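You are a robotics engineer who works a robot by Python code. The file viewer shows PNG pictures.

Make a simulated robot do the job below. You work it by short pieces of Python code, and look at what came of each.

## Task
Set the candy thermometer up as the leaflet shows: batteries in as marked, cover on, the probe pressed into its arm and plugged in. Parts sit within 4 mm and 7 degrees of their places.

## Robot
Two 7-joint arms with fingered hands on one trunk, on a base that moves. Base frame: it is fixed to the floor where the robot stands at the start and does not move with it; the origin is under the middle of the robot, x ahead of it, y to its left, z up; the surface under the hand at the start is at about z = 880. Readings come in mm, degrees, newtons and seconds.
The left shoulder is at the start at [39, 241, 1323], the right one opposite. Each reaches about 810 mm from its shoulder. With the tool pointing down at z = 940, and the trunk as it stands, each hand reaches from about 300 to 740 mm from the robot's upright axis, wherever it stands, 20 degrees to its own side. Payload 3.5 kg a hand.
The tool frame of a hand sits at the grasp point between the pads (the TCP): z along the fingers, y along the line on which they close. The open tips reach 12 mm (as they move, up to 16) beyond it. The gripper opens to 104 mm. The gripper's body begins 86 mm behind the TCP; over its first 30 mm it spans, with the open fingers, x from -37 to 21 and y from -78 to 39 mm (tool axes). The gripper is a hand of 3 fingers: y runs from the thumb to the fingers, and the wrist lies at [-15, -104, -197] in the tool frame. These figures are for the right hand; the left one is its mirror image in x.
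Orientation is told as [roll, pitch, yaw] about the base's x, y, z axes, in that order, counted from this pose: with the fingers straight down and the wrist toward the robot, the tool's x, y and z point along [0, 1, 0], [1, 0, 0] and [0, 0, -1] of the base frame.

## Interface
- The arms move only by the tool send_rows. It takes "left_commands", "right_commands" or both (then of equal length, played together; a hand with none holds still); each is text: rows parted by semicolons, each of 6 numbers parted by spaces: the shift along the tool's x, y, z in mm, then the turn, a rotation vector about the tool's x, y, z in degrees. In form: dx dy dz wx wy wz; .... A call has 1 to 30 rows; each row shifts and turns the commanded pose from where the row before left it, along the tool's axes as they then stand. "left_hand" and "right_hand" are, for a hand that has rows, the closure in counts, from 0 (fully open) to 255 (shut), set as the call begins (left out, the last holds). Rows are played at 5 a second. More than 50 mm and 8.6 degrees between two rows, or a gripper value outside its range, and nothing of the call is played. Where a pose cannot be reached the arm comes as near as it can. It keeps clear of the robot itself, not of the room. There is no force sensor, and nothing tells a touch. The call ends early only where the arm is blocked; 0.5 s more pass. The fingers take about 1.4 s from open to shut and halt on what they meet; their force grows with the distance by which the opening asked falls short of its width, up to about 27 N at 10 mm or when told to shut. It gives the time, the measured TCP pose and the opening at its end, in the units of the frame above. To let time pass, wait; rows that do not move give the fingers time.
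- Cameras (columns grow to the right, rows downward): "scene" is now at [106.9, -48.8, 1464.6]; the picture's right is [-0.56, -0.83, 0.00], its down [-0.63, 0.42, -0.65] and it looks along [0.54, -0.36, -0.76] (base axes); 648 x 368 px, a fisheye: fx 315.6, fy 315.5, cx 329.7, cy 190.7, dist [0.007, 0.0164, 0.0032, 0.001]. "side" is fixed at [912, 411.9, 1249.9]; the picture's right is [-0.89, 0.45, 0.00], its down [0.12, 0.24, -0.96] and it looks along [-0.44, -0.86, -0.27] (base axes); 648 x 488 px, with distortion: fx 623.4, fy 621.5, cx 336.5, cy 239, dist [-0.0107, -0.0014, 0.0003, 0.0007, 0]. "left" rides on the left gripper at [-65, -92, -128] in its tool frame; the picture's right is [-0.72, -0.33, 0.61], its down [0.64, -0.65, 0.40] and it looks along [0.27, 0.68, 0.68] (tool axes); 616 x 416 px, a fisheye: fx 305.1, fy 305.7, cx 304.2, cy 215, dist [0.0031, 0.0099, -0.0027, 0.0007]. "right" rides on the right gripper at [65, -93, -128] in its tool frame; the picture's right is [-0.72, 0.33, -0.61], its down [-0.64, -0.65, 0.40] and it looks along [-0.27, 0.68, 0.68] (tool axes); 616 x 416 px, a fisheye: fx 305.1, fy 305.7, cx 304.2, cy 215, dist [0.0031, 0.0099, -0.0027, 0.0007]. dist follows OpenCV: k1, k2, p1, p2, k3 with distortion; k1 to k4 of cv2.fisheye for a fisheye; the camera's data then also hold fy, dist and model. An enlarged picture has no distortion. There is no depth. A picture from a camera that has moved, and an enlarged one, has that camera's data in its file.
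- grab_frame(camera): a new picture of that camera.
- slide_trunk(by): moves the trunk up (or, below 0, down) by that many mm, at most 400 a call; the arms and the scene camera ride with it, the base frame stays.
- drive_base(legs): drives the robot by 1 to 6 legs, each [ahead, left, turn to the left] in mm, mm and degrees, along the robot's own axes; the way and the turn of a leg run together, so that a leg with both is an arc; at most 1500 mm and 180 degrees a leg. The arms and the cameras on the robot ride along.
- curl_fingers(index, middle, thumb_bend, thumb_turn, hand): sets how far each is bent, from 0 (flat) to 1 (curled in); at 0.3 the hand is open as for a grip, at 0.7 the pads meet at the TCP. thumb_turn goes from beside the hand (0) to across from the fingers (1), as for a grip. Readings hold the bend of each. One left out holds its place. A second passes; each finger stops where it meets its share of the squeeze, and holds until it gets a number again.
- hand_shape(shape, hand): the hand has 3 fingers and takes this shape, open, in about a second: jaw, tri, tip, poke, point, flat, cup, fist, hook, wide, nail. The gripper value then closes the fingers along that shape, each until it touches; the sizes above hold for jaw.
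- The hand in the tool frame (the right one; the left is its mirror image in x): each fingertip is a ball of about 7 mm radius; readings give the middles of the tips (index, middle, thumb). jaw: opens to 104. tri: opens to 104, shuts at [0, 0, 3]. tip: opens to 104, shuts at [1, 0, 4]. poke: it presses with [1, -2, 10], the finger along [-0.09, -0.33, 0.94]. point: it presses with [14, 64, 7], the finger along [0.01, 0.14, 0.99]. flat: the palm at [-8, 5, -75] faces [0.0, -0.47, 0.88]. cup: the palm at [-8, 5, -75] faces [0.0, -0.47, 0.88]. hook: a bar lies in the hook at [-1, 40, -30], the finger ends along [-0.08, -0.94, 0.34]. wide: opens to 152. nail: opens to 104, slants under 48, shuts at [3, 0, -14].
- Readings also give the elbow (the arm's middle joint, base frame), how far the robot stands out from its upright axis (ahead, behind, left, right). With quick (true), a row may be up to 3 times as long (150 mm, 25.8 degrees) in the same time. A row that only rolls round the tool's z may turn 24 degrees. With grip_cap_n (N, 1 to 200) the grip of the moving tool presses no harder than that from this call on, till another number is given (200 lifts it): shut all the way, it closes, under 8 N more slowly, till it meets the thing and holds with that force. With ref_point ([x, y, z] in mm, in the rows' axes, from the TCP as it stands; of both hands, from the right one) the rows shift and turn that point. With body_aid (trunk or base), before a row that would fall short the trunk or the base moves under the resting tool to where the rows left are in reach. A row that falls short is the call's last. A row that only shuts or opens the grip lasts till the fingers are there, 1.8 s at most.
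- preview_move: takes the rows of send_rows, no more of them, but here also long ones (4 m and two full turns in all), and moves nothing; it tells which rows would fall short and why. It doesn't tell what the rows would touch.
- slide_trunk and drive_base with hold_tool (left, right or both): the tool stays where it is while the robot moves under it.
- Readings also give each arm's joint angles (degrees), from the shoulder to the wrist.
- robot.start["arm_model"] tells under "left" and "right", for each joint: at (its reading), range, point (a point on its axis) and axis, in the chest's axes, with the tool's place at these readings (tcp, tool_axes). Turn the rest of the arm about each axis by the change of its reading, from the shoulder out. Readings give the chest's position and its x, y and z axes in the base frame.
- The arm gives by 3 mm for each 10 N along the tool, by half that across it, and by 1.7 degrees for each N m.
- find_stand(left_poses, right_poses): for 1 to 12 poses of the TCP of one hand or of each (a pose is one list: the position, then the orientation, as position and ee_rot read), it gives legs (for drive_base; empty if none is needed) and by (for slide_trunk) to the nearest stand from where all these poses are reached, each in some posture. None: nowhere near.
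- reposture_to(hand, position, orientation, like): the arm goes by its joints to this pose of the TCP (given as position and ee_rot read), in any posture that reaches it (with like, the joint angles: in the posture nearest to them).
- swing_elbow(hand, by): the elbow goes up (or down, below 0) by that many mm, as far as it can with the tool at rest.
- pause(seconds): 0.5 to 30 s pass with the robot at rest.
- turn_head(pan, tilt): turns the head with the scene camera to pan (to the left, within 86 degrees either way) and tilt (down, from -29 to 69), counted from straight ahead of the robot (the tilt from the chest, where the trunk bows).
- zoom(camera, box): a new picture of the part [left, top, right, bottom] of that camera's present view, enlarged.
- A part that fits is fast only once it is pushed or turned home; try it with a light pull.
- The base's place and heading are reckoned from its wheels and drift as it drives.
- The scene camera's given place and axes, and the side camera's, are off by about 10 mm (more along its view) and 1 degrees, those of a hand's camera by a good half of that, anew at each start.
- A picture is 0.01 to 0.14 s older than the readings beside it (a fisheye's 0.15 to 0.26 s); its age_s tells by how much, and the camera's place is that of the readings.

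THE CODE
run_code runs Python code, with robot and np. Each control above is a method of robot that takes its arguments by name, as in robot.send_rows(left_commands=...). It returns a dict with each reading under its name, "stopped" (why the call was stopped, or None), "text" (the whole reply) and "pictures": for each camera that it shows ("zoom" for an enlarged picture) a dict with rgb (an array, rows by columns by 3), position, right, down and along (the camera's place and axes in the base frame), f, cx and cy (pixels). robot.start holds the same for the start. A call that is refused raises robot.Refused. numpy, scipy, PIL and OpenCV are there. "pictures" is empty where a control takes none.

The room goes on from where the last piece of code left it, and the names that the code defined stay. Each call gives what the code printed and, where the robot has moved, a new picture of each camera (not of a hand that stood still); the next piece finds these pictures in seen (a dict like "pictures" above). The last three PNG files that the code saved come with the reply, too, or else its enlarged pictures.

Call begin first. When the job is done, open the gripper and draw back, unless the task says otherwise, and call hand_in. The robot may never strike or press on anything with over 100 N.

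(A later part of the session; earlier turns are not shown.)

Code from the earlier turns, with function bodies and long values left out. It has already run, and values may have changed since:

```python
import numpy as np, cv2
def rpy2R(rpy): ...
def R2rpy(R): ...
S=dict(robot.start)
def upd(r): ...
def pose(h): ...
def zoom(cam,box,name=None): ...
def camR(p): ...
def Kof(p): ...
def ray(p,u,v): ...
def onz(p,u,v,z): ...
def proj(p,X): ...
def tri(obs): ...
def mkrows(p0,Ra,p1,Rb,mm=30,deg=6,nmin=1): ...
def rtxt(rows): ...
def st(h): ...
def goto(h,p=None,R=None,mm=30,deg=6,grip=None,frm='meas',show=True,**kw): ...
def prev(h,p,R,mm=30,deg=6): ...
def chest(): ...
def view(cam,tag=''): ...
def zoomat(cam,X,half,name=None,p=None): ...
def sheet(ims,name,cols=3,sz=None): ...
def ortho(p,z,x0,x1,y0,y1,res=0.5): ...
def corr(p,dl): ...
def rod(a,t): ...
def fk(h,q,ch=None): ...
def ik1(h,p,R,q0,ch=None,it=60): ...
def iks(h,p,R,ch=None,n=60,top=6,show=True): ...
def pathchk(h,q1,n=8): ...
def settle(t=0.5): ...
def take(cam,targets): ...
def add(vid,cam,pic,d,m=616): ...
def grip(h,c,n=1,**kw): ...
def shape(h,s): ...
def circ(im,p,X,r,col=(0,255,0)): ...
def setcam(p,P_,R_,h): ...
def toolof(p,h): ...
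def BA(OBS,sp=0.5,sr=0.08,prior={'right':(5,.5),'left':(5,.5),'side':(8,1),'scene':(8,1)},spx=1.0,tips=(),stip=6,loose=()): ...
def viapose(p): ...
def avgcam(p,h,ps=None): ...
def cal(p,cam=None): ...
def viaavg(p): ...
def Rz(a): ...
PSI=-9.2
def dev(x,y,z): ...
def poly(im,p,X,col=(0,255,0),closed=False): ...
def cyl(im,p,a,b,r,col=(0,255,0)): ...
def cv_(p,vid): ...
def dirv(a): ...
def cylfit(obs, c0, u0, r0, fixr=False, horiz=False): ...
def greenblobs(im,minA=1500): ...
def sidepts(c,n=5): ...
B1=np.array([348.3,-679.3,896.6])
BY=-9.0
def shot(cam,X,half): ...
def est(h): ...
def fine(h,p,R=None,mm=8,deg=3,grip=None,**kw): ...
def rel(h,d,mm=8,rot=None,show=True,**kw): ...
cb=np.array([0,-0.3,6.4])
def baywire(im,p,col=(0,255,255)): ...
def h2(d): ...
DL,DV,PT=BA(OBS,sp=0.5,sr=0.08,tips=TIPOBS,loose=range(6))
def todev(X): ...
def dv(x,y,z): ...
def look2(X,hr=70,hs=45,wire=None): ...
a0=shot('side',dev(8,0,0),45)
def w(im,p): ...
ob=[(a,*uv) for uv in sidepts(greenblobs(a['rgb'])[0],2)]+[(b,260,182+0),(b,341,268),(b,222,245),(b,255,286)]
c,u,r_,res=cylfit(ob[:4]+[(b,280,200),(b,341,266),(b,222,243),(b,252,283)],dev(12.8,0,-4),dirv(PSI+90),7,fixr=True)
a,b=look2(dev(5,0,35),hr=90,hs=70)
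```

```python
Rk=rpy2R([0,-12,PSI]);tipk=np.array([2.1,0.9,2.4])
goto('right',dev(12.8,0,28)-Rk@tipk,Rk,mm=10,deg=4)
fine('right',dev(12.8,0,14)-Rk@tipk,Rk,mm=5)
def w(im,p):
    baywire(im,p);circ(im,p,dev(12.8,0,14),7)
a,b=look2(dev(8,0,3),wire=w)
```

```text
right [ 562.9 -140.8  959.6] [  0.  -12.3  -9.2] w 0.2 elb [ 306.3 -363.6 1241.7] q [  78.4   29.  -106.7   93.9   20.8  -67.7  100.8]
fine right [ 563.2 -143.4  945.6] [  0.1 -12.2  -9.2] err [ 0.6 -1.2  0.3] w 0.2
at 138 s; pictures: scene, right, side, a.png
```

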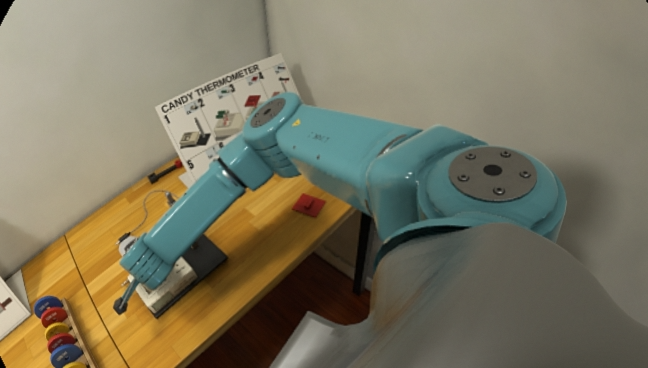

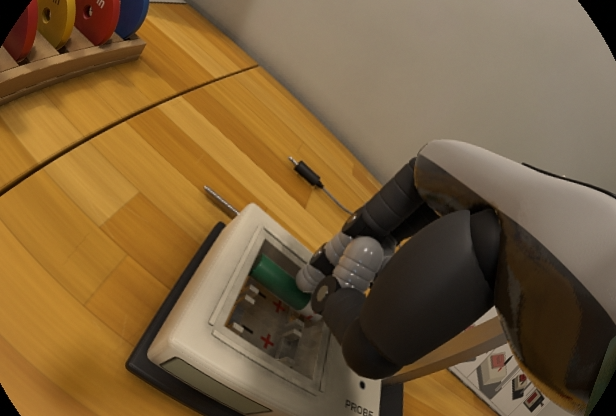

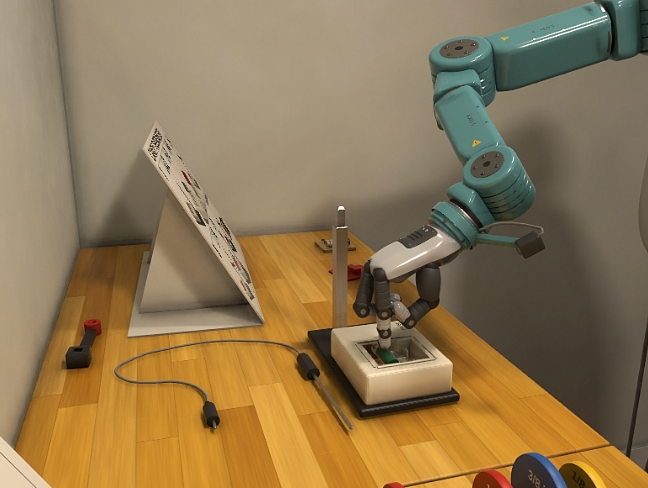

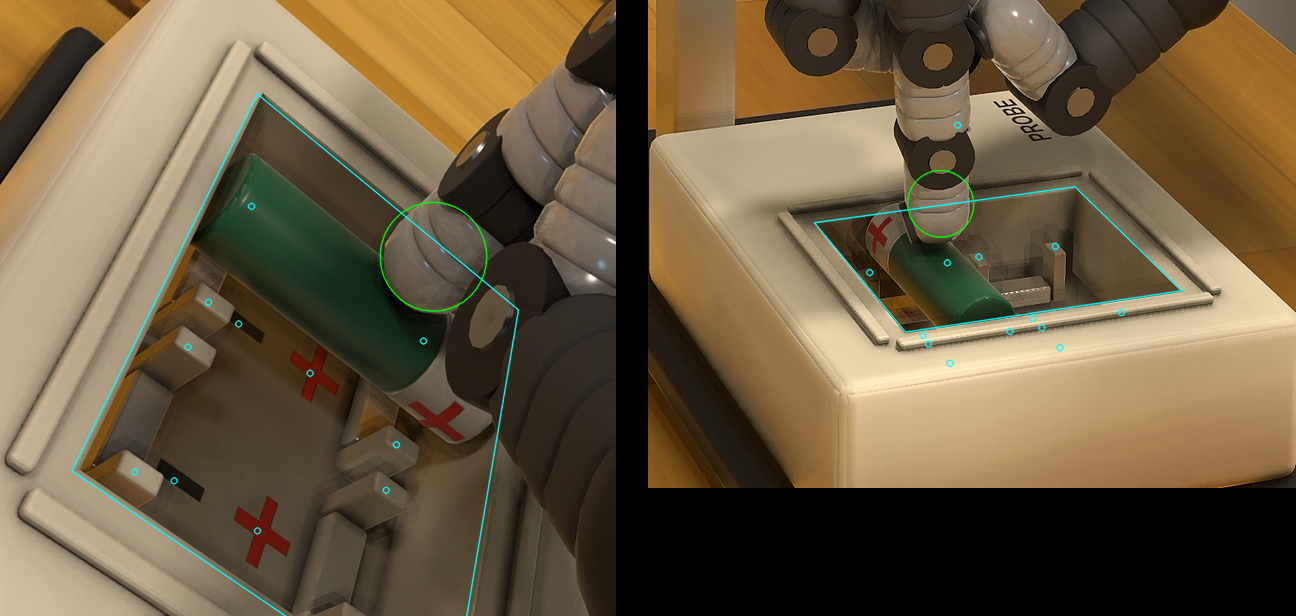

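```python
ims=[]
def press(h,steps,X,half=35,d=np.array([0,0,-1.]),cam='side'):
    e0=est(h)[0];tot=0;ims=[]
    for s in steps:
        r=rel(h,d*s,mm=1.5,show=False);settle();tot+=s;e=est(h)
        print('cmd %.1f'%tot,'moved',e[0]-e0,'lag %.1f'%(tot-(e[0]-e0)@d),R2rpy(e[1]),S[h+'_fingertips'])
        ims.append(shot(cam,X,half))
        if r.get('stopped'):break
    return ims
ims=press('right',[5,3,3,3],dev(8,0,0));sheet(ims,'a',2)
```

```text
cmd 5.0 moved [ 0.2  0.2 -4.4] lag 0.6 [ -0.  -12.3  -9.3] [[2.2, 0.1, 3.1], [-9.2, -3.8, -46.5], [5.3, -2.9, -40.7]]
cmd 8.0 moved [ 0.3  0.1 -5. ] lag 3.0 [  0.  -12.5  -9.1] [[2.2, 0.1, 3.1], [-9.2, -3.8, -46.5], [5.3, -2.9, -40.7]]
cmd 11.0 moved [ 1.   0.8 -7.6] lag 3.4 [  0.1 -12.5  -9.2] [[2.1, 0.9, 2.5], [-9.2, -3.8, -46.5], [5.3, -2.9, -40.7]]
cmd 14.0 moved [  1.6  -0.5 -11.5] lag 2.5 [  0.  -12.6  -9.3] [[1.9, 1.0, 2.9], [-9.2, -3.8, -46.5], [5.3, -2.9, -40.7]]
at 146 s; pictures: scene, right, side, a.png
```

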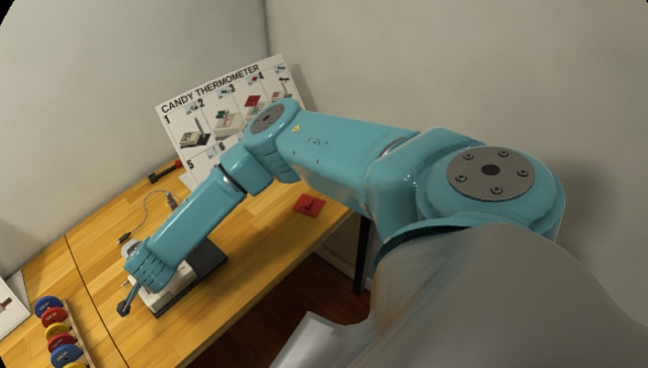

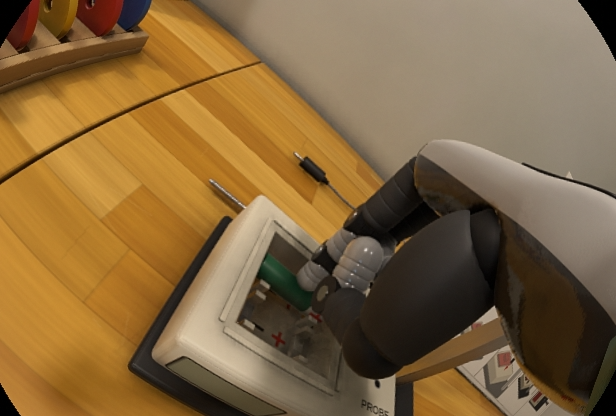

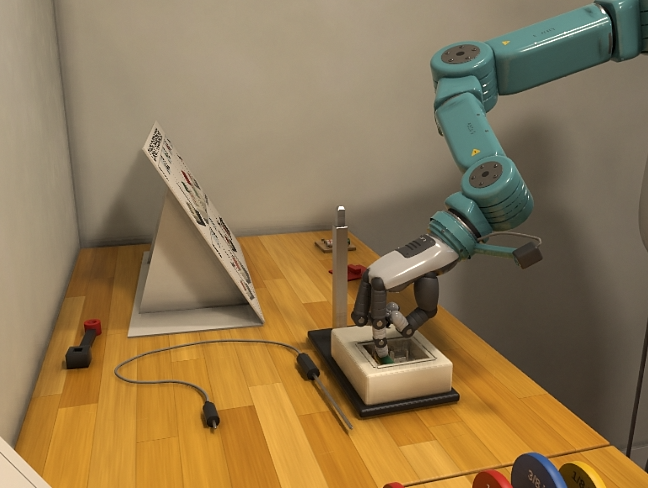

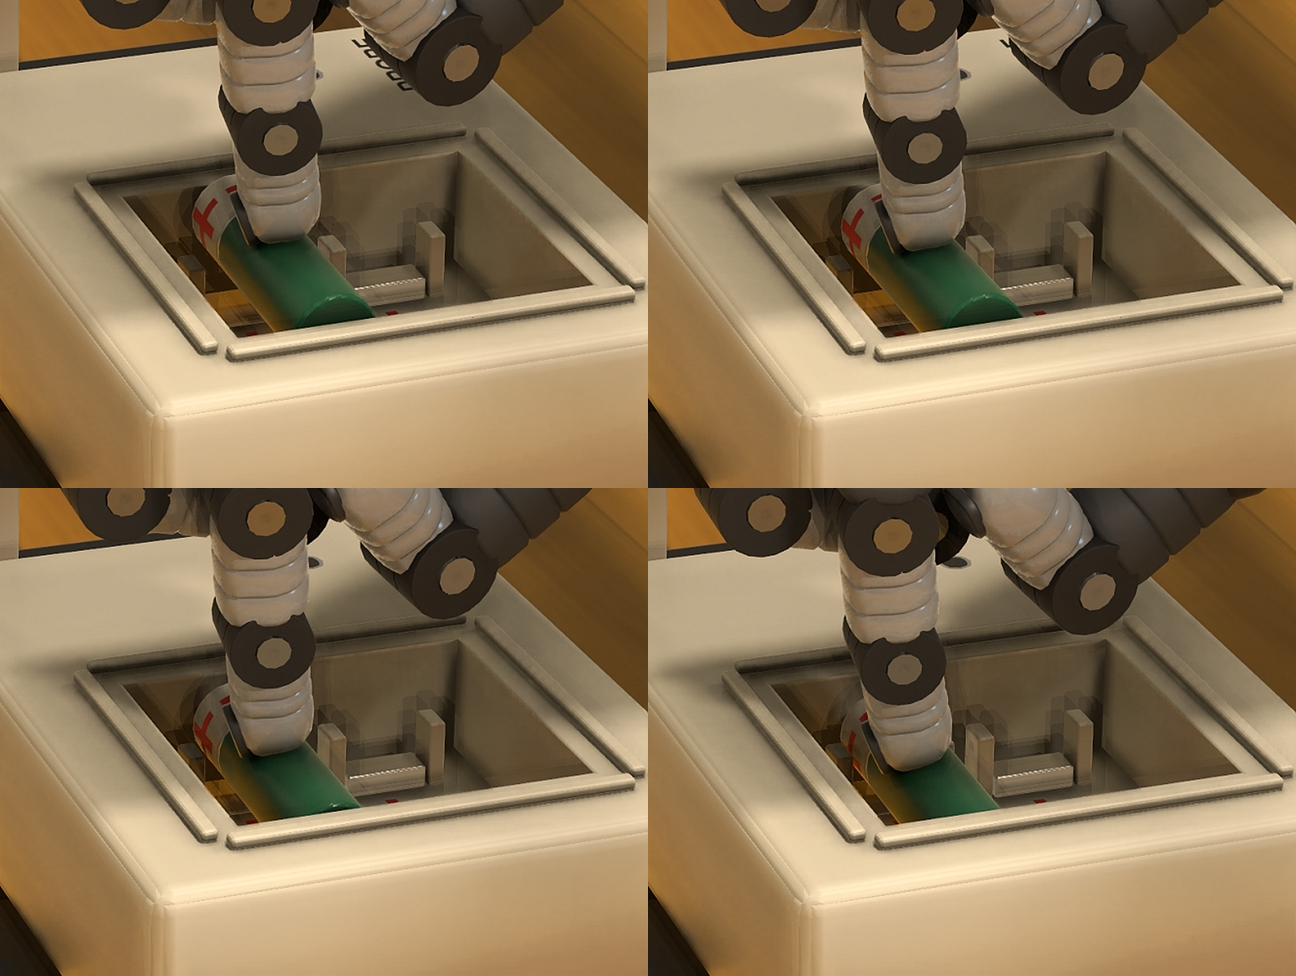

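```python
ims=press('right',[2,2],dev(8,0,0))
rel('right',[0,0,40],mm=6)
goto('right',dev(0,-15,80),[0,10,PSI],mm=15,deg=5);settle()
def w(im,p):
    baywire(im,p);cyl(im,p,dev(12.8,25,-9.5),dev(12.8,-23.5,-9.5),7)
a,b=look2(dev(5,0,-5),hr=60,hs=35,wire=w);sheet(ims,'b',2)
```

```text
cmd 2.0 moved [ 2.4 -0.2  1.1] lag 3.1 [  0.1 -12.6  -9.5] [[2.6, -2.6, 1.8], [-9.2, -3.8, -46.5], [5.3, -2.9, -40.7]]
cmd 4.0 moved [ 2.9 -0.7  1.2] lag 5.2 [  0.1 -12.7  -9.5] [[3.2, -2.9, 0.9], [-9.2, -3.8, -46.5], [5.3, -2.9, -40.7]]
rel right [ 564.1 -143.2  968.1] [  0.1 -11.9  -9.3] w 0.2
right [ 548.8 -154.1 1009.1] [ 0.4  9.9 -9.4] w 0.2 elb [ 309.2 -371.8 1291.3] q [  87.2   31.1 -100.3   88.1   58.4  -67.5   75.9]
at 152 s; pictures: scene, right, side, a.png, b.png
```

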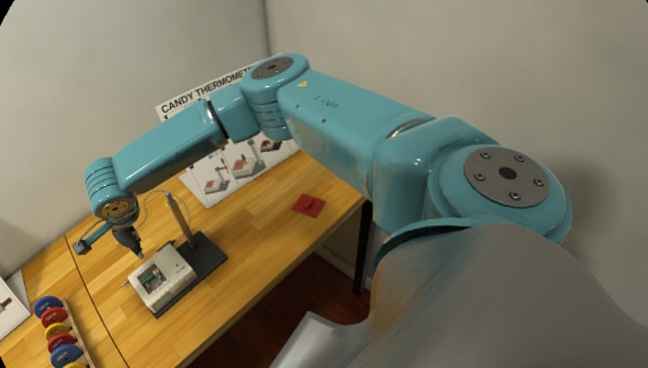

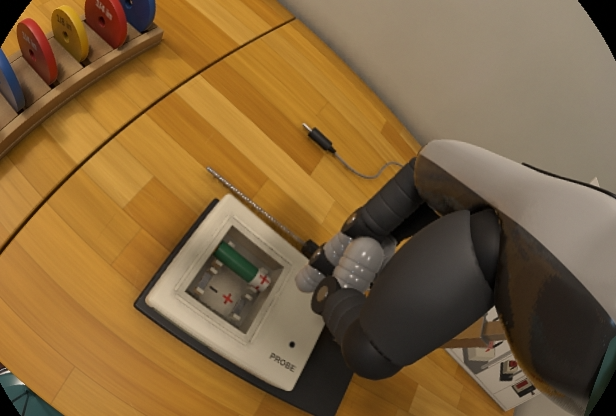

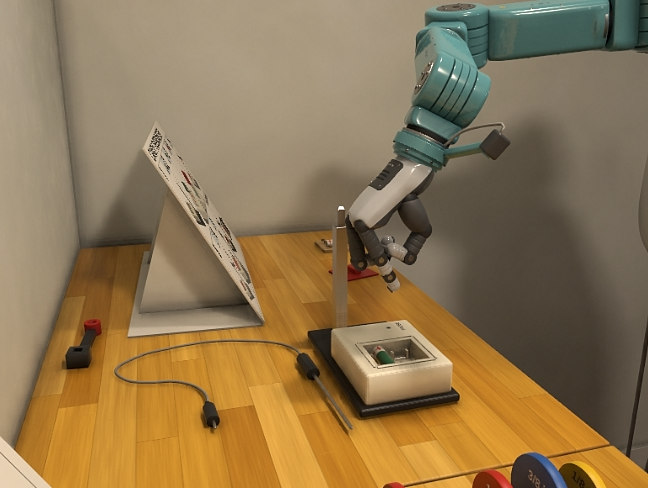

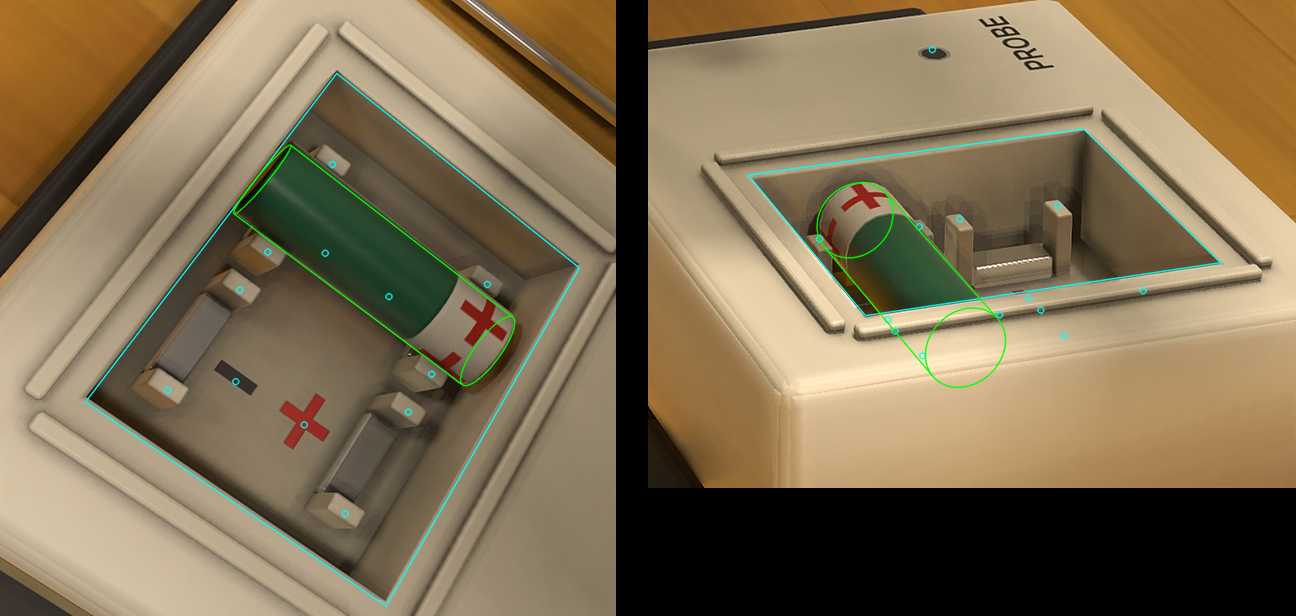

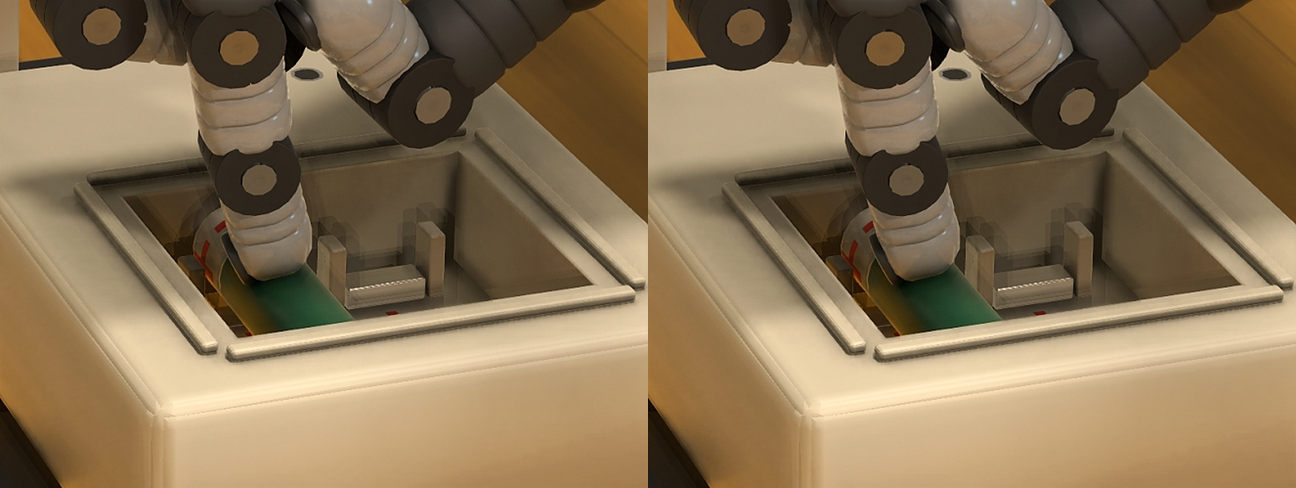

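```python
shape('right','tri');grip('right',205)
goto('right',[480,-150,1130],[0,0,-20],mm=30)
goto('right',[400,-450,1130],[0,0,-70],mm=40)
iks('right',[420,-430,895],[0,0,70],top=4);iks('right',[420,-430,895],[0,0,-110],top=4)
goto('right',[B1[0],B1[1]+20,1000],[0,0,-99],mm=40)
goto('right',[B1[0],B1[1],940],[0,0,-99],mm=20)
fine('right',[B1[0],B1[1]-0.7,918],[0,0,-99])
print(S['right_fingertips'])
z=shot('right',B1,70);im=z['rgb'].copy()
cyl(im,z,B1-24.2*dirv(BY),B1+24.2*dirv(BY),7)
sheet([im],'a',2)
```

```text
right [ 478.3 -150.  1131. ] [ -0.3  -0.3 -19.5] w 19.1 elb [ 297.3 -395.9 1348.4] q [ 98.9  36.1 -96.8 116.3  56.2 -91.8 100.2]
right [ 401.5 -448.2 1128.9] [  0.    0.7 -70.5] w 19.1 elb [ 131.4 -529.3 1330.8] q [ 102.9   77.6 -100.   121.6   57.8 -102.9  110.7]
right [ 420 -430  895] [ 0.  0. 70.] 22
   m57 [ 45  65 -66  67 -58  58  89] elb [ 150 -503 1218] wr [ 398 -533 1092]
   m47 [  67   66 -100   67  -39   51   81] elb [ 170 -505 1252] wr [ 398 -533 1092]
   m46 [ 27  57 -32  67 102 -69 -86] elb [ 134 -487 1172] wr [ 398 -533 1092]
   m23 [  21   37    8   67 -111   92   92] elb [ 140 -425 1104] wr [ 398 -533 1092]
right [ 420 -430  895] [   0.    0. -110.] 19
   m27 [  78   48 -113   84 -115   88  -24] elb [ 249 -449 1255] wr [ 441 -327 1092]
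   m16 [ 61  50 -86  84  51 -99 149] elb [ 222 -455 1209] wr [ 442 -327 1092]
   m16 [  79   48 -114   84   65  -88  156] elb [ 251 -448 1257] wr [ 442 -327 1092]
   m9 [ 24   3  12  84 141 106 -93] elb [ 172 -265 1050] wr [ 441 -327 1092]
right [ 348.  -660.5 1000.5] [  0.1  -0.2 -98.8] w 19.1 elb [  93.  -537.8 1306.5] q [  85.4   85.  -105.4   88.    52.9  -78.5  113.4]
right [ 348.2 -679.3  939.9] [  0.1  -0.3 -98.8] w 19.1 elb [ 118.7 -529.4 1294.5] q [  76.4   78.1 -108.7   75.8   54.4  -66.   116.3]
fine right [ 349.6 -680.3  918.7] [ -0.1   0.  -98.8] err [ 1.3 -0.3  0.7] w 19.1
[[9.3, 16.8, 4.0], [-9.2, 18.1, 4.6], [-0.2, -18.3, 2.6]]
at 164 s; pictures: scene, right, side, a.png
```

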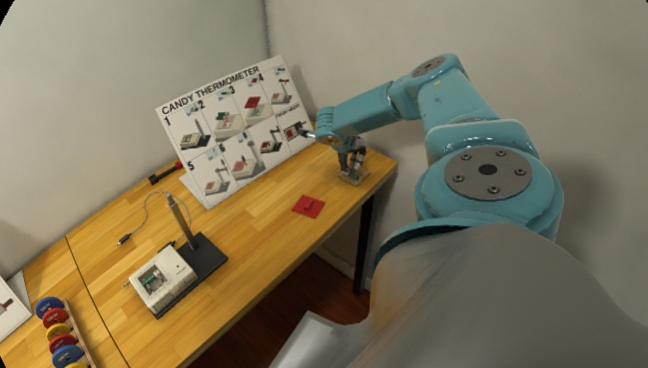

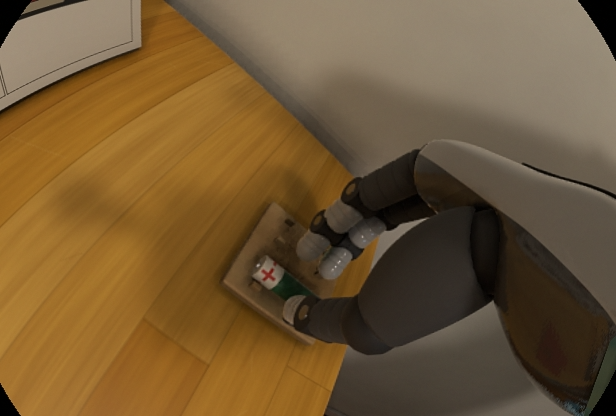

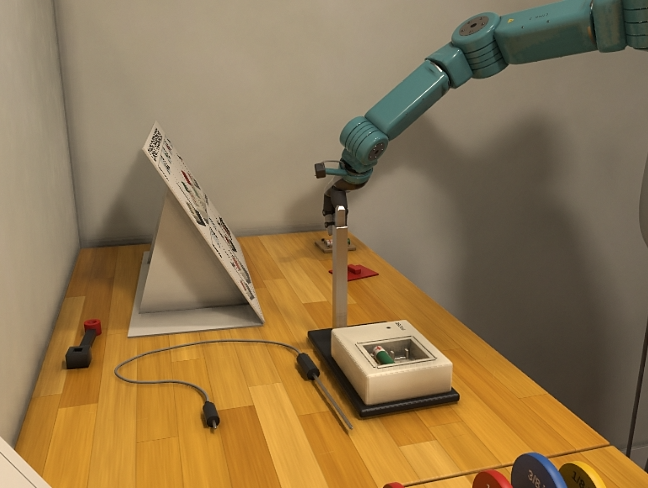

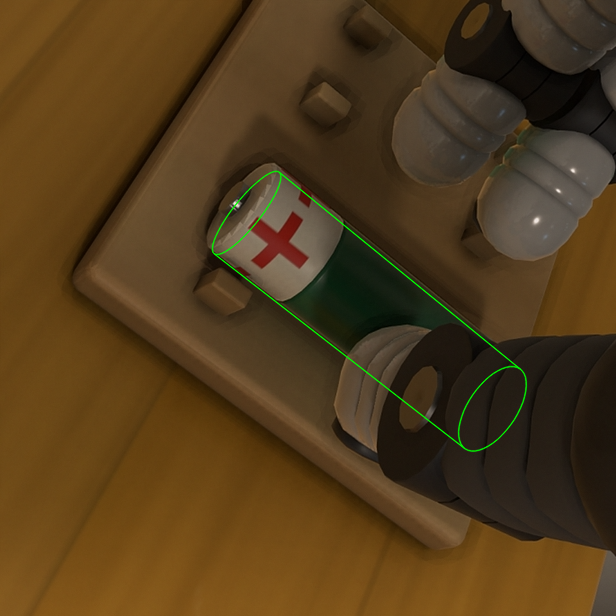

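```python
rel('right',[0,0,-17],mm=4)
grip('right',255,n=3,grip_cap_n=7);print(S['right_gripper_width'],S['right_fingertips'])
rel('right',[0,0,40],mm=6)
print(S['right_gripper_width'],S['right_fingertips'])
goto('right',[410,-520,1000],[0,0,-60],mm=30)
goto('right',[420,-440,980],[0,0,0],mm=30)
P_,R_=pose('right')
z=shot('right',P_,70);im=z['rgb'].copy();P_,R_=z['tool']
cyl(im,z,P_+R_@(cb-[24.2,0,0]),P_+R_@(cb+[24.2,0,0]),7)
sheet([im,shot('side',P_,40)],'a',3)
prev('right',[420,-440,900],[0,0,85]);
```

```text
rel right [ 348.8 -680.1  902.9] [ -0.1  -0.  -98.8] w 19.1
9.3 [[9.1, 12.3, 4.3], [-8.5, 11.4, 3.9], [-0.2, -12.2, 3.2]]
rel right [ 348.1 -681.3  942.7] [ -0.1  -0.  -98.8] w 9.3
9.3 [[9.1, 12.3, 4.3], [-8.5, 11.4, 3.9], [-0.2, -12.2, 3.2]]
right [ 410.8 -520.1 1000.2] [ -0.1   0.  -60.2] w 9.2 elb [ 107.8 -536.5 1304.9] q [  86.1   81.8 -106.6  108.8   41.9  -72.3  102.6]
right [ 419.7 -439.6  980.4] [ 0.1 -0.3 -0.1] w 9.2 elb [  82.9 -540.  1304.5] q [  81.3   86.9 -106.7  110.7   48.6  -33.1   47.5]
every row is in reach
right fingertips at the last pose, as now bent (base frame): [[412.0, -427.0, 895.0], [430.0, -430.0, 895.0], [419.0, -452.0, 896.0]]
at 174 s; pictures: scene, right, side, a.png
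```

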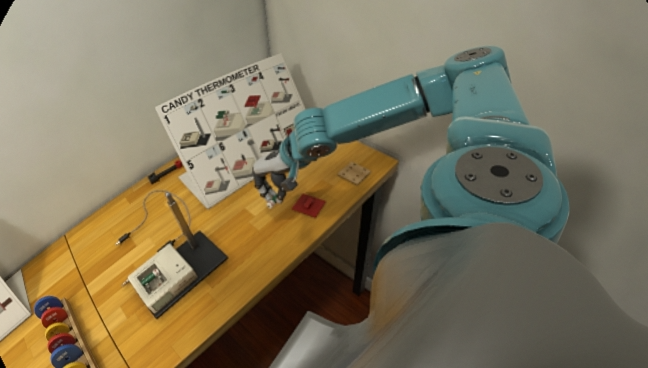

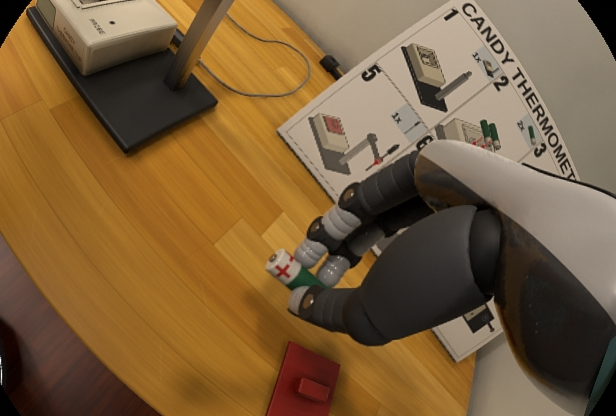

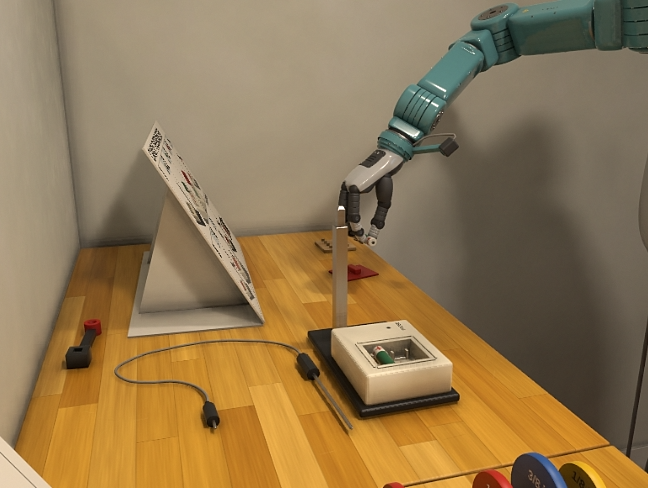

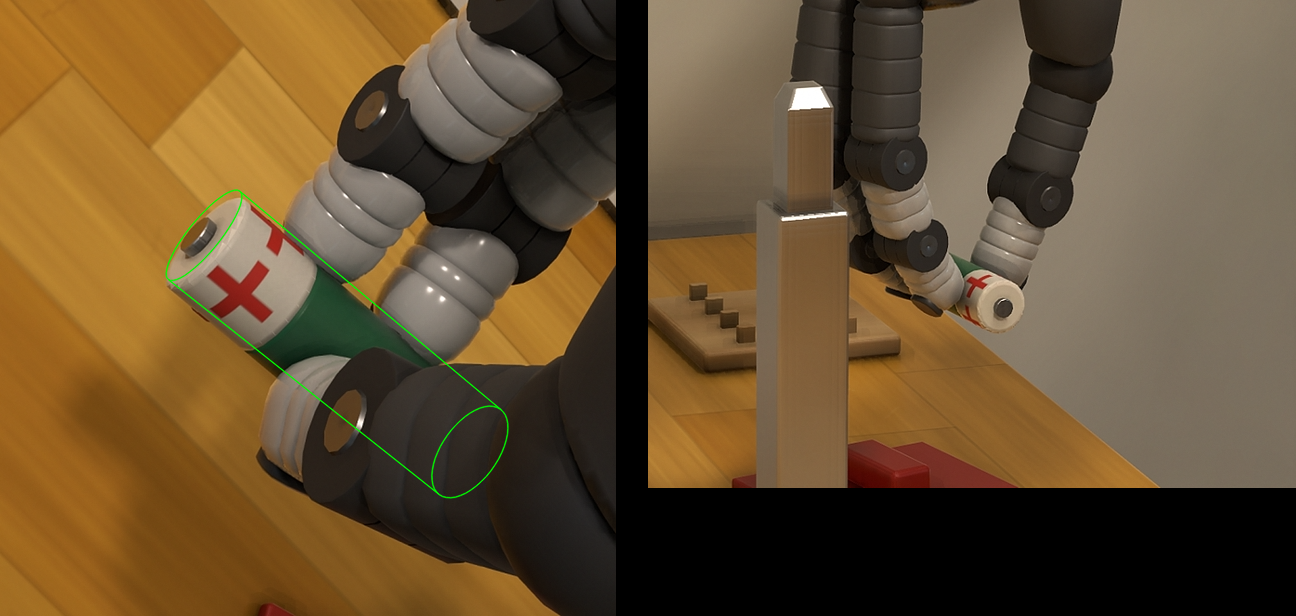

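```python
print({k:PT[k] for k in['J1','J2','K1','K2','K3','K4','c1','c2','c3','c4']})
goto('right',[420,-440,950],[0,0,85],mm=30,deg=7)
fine('right',[420,-440,905],[0,0,85],mm=10)
ims=press('right',[4,2,2,2],[420,-440,895],half=30);sheet(ims,'a',2)
```

```text
{'J1': array([ 373.2, -625.1,  879.5]), 'J2': array([ 326.3, -641.4,  880.5]), 'K1': array([ 711.6, -180.9,  879.1]), 'K2': array([ 701.9, -222.2,  878. ]), 'K3': array([ 663.2, -216.5,  879.1]), 'K4': array([ 838.6, -164.2,  880.7]), 'c1': array([ 429. , -557.1,  883.3]), 'c2': array([ 360.7, -562.8,  883.5]), 'c3': array([ 355.1, -502.4,  882. ]), 'c4': array([ 423.9, -496.4,  882.1])}
right [ 421.6 -440.4  950. ] [ 0.3 -0.1 85.1] w 9.6 elb [ 179.7 -506.2 1264.6] q [  72.9   65.7  -97.    63.   134.7  -68.4 -105. ]
fine right [ 418.4 -440.   904.9] [ 0.1  0.4 84.8] err [-1.6  0.  -0.1] w 9.6
cmd 4.0 moved [ 0.5  0.8 -3.5] lag 0.5 [ 0.1  0.4 84.7] [[7.7, 11.6, 4.3], [-8.5, 11.4, 3.9], [0.0, -12.4, 2.8]]
cmd 6.0 moved [-0.6 -0.1 -5.8] lag 0.2 [ 0.1  0.4 84.7] [[8.0, 10.5, 4.8], [-8.5, 11.4, 3.9], [0.0, -12.4, 2.8]]
cmd 8.0 moved [ 0.1  0.5 -7.3] lag 0.7 [ 0.1  0.4 84.8] [[8.0, 10.5, 4.8], [-8.5, 11.4, 3.9], [0.0, -12.4, 2.8]]
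cmd 10.0 moved [ 0.4  0.  -9.5] lag 0.5 [ 0.   0.4 84.8] [[8.0, 10.5, 4.8], [-8.5, 11.4, 3.9], [0.0, -12.4, 2.8]]
at 184 s; pictures: scene, right, side, a.png
```

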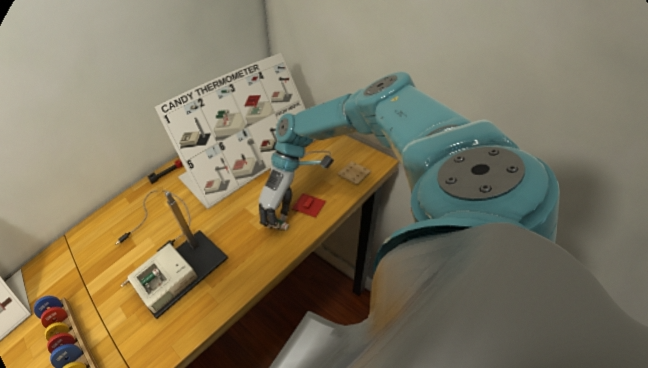

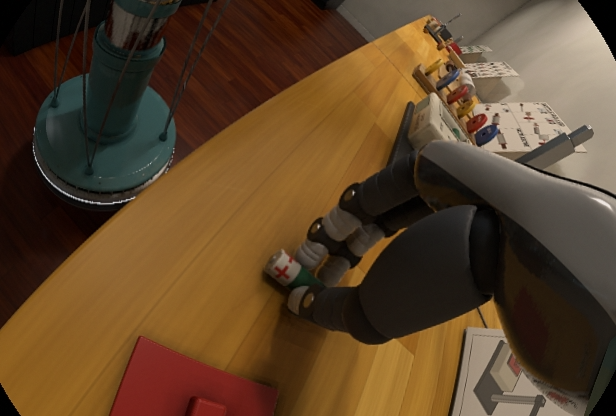

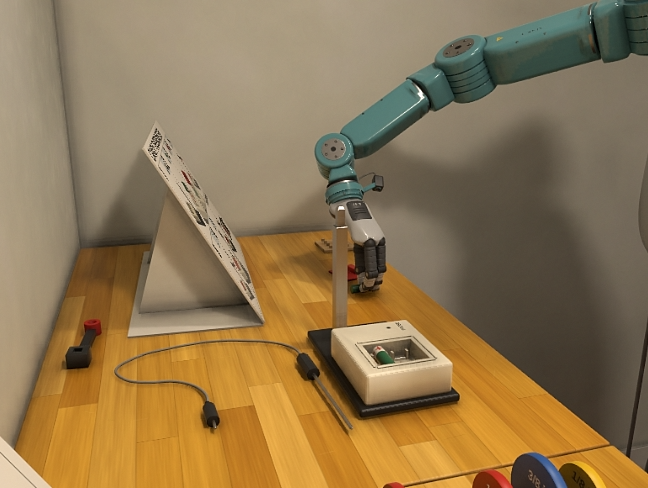

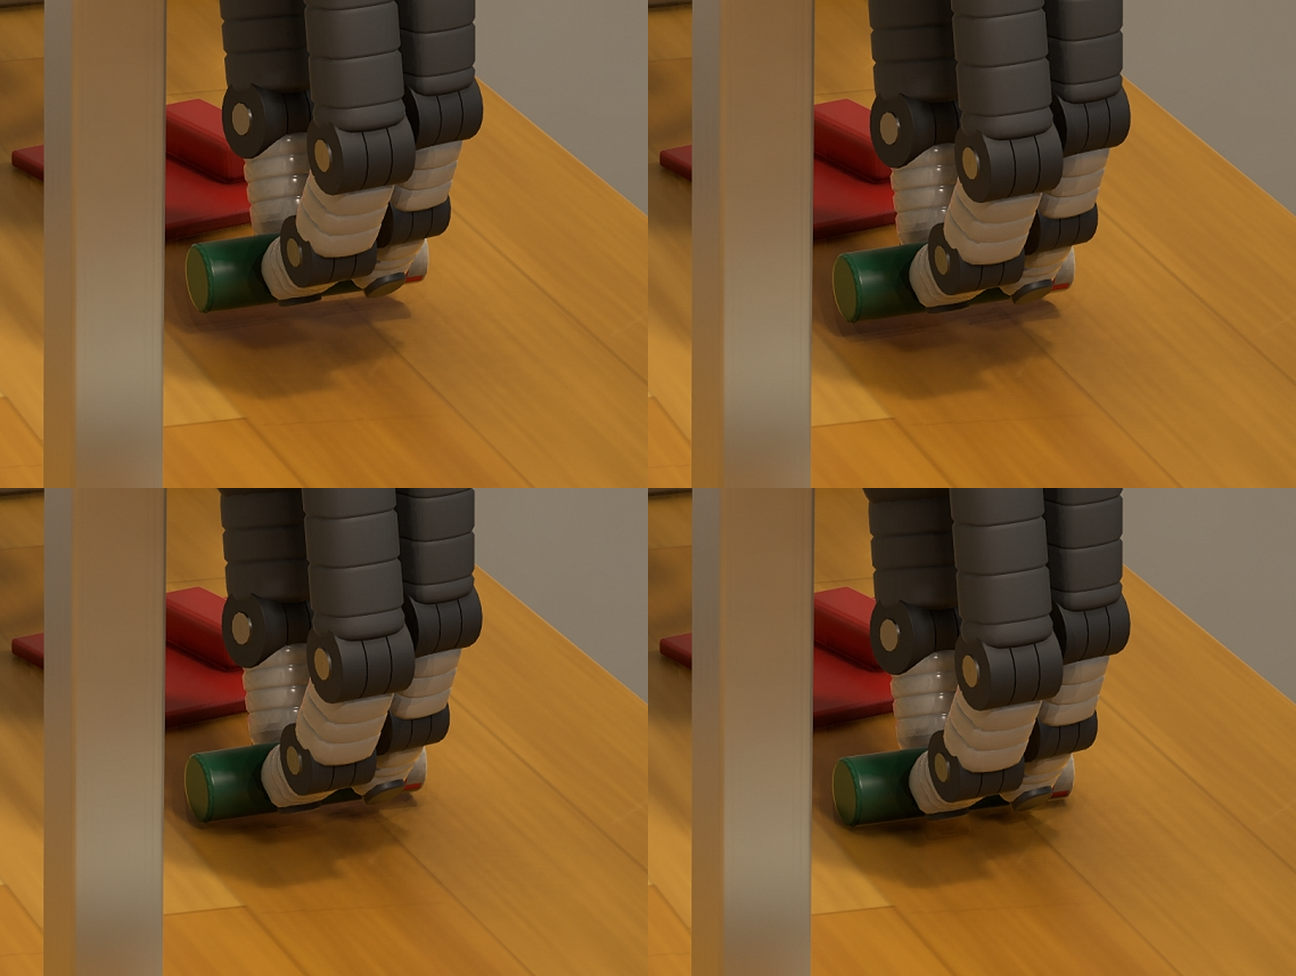

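```python
rel('right',[0,0,-1.0],show=False)
grip('right',216,n=3);settle(1.5);a0=shot('side',[420,-440,895],30)
grip('right',200,n=3);settle(1.5);a1=shot('side',[420,-440,895],30)
rel('right',[0,0,50],mm=6);settle(1);a2=shot('side',[420,-440,895],30)
zb1=shot('right',[420,-440,887],70)
sheet([a0,a1,a2,zb1],'a',2)
```

```text
rel right [ 418.7 -439.6  944.1] [ 0.1  0.4 84.8] w 19.9
at 193 s; pictures: scene, right, side, a.png
```

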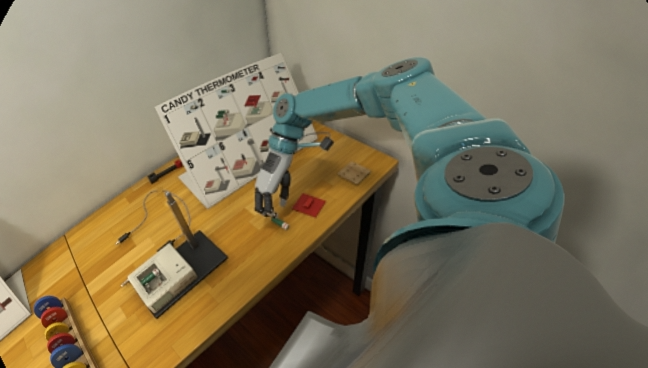

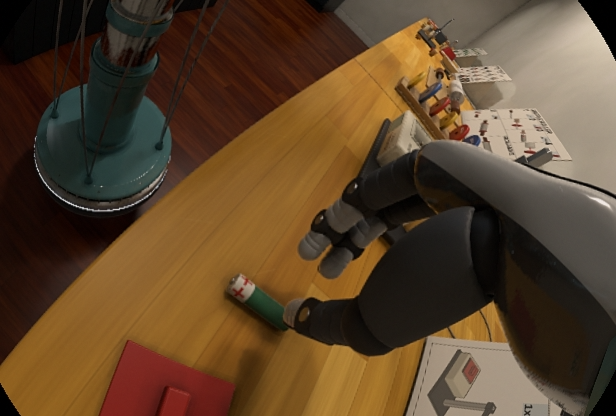

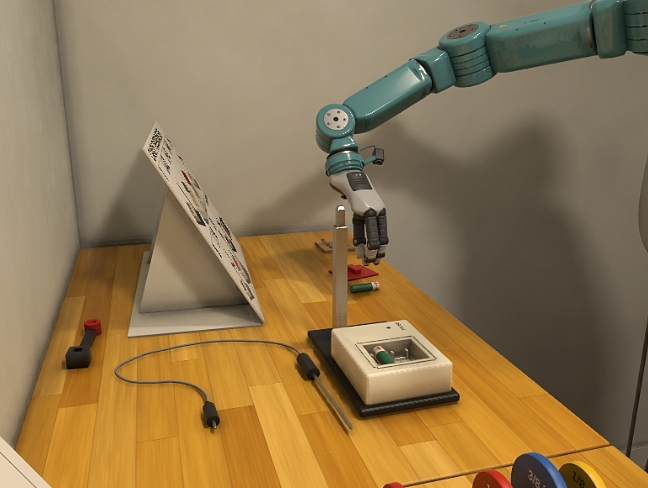

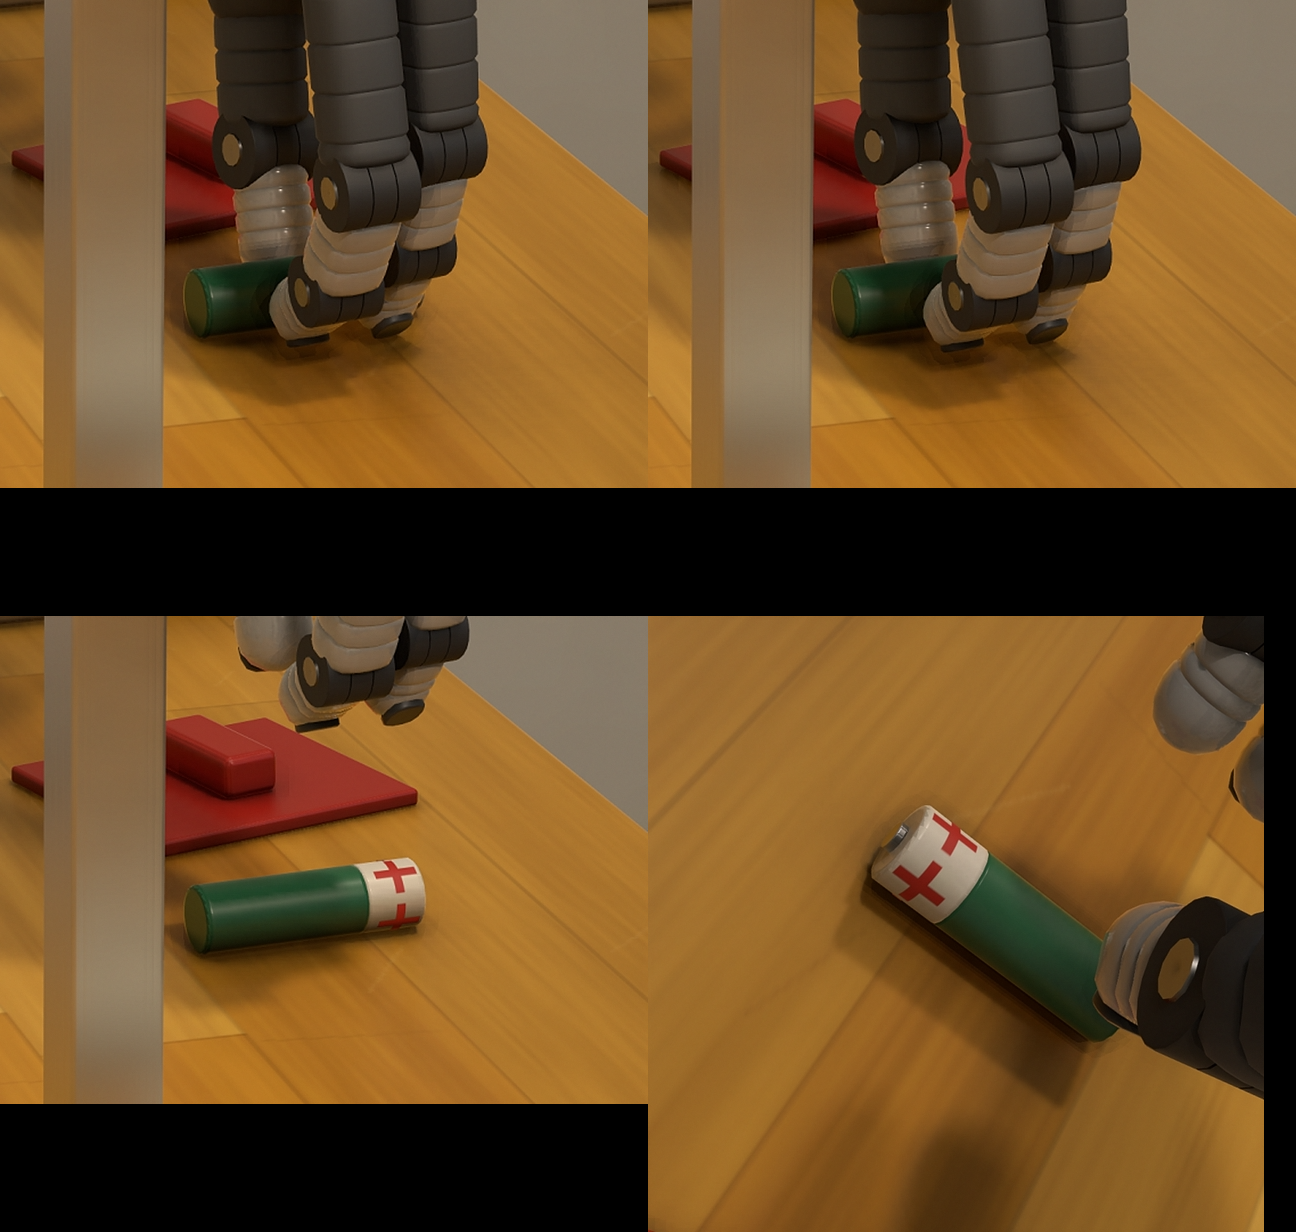

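```python
goto('right',[420,-440,970],[0,0,0],mm=30,deg=7)
goto('right',[420,-440,945],[0,0,-95],mm=30,deg=7);settle()
zb2=shot('right',[420,-440,887],70);a2=shot('side',[420,-440,890],30)
ob=[]
for z in(zb1,zb2,a2):
    ob+=[(z,*uv) for uv in sidepts(max(greenblobs(z['rgb']),key=len),2)]
c,u,r_,res=cylfit(ob,[420,-440,887],dirv(-5),7,horiz=True);print(c,np.degrees(np.arctan2(u[1],u[0])),r_,res)
E=tri([(zb1,901-648,835-616)] + [(a2,424,891-616)]);print(E)
out=[]
for z in(zb1,zb2,a2):
    im=z['rgb'].copy();cyl(im,z,c-24.2*u,c+24.2*u,7);out.append(im)
sheet(out,'a',3)
```

```text
right [ 420.7 -441.8  969.3] [ 0.3 -0.4  0.1] w 19.9 elb [  81.9 -539.8 1299.9] q [  79.1   86.2 -106.1  109.2   48.1  -31.1   47.7]
right [ 419.5 -439.3  946.5] [ -0.2   0.1 -95.1] w 19.9 elb [ 212.1 -482.8 1258.5] q [ 74.6  58.6 -99.5  97.2  52.3 -95.  141.4]
[ 420.  -440.4  887.5] -8.934674166062278 6.226128849889947 [ 0.2  0.4  0.4 -1.1  1.3  0.3 -0.5  0.2  0.3 -0.1 -0.9 -0.5]
(array([ 395.1, -435.7,  884.2]), [1.5, 1.5])
at 200 s; pictures: scene, right, side, a.png
```

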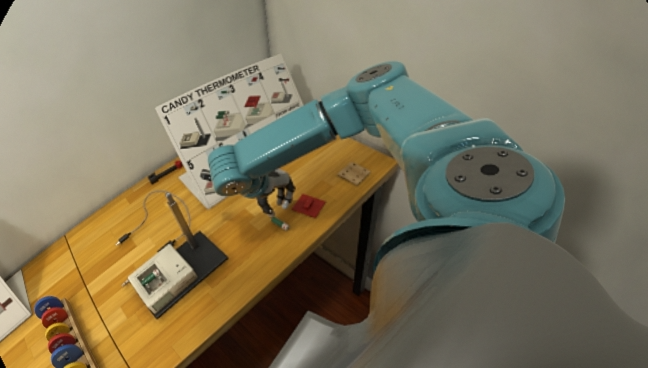

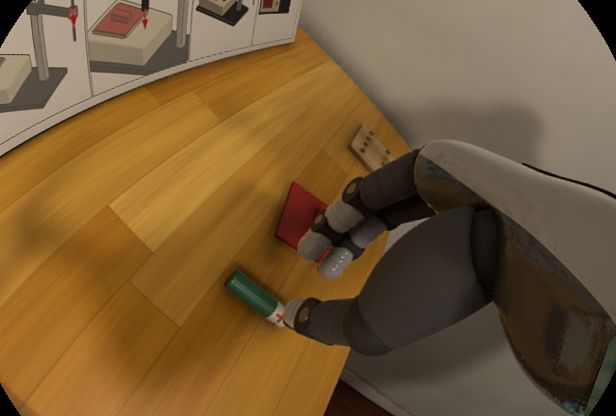

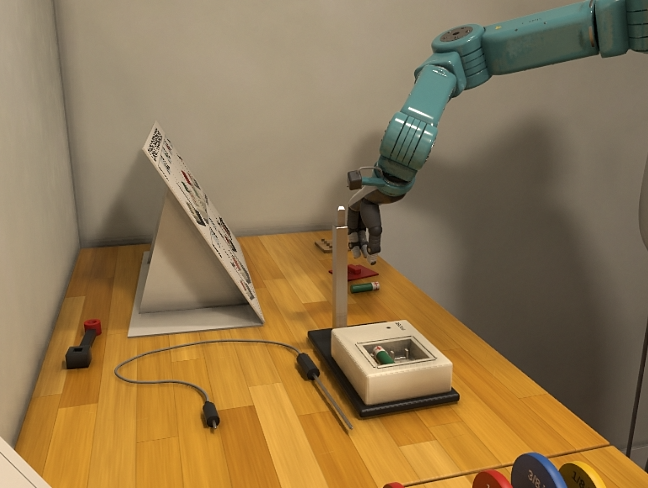

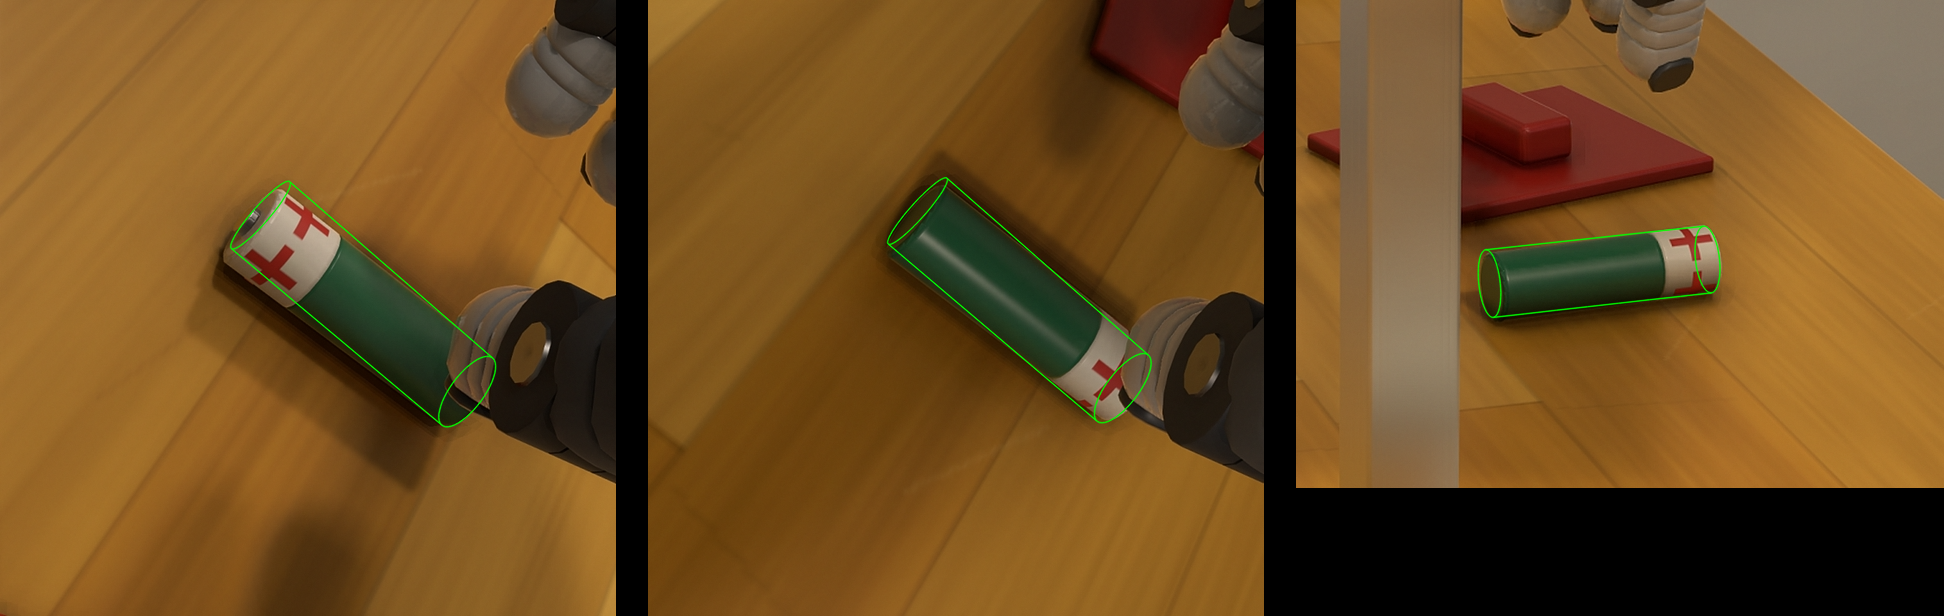

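```python
fine('right',[419.5,-440.6,908],[0,0,-96],mm=10)
fine('right',[419.5,-440.6,892.7],[0,0,-96],mm=4)
a0=shot('side',[420,-440,890],30)
grip('right',255,n=3,grip_cap_n=7);print(S['right_gripper_width'],S['right_fingertips'])
rel('right',[0,0,40],mm=6)
print(S['right_gripper_width'],S['right_fingertips'])
P_,R_=pose('right')
z=shot('right',P_,70);im=z['rgb'].copy();P_,R_=z['tool']
cyl(im,z,P_+R_@(cb-[24.2,0,0]),P_+R_@(cb+[24.2,0,0]),7)
sheet([im,a0,shot('side',P_,30)],'a',3)
```

```text
fine right [ 419.6 -442.1  908.4] [ -0.   -0.2 -96.1] err [ 0.1 -1.5  0.4] w 19.9
fine right [ 420.1 -439.1  893.4] [ -0.1  -0.2 -96. ] err [0.6 1.5 0.7] w 19.9
8.8 [[7.7, 13.0, 4.2], [-7.9, 13.0, 4.1], [-0.2, -12.2, 3.4]]
rel right [ 419.6 -440.2  932.5] [ -0.1  -0.2 -96.1] w 8.7
8.7 [[7.7, 13.0, 4.2], [-7.9, 13.0, 4.1], [-0.2, -12.2, 3.4]]
at 207 s; pictures: scene, right, side, a.png
```

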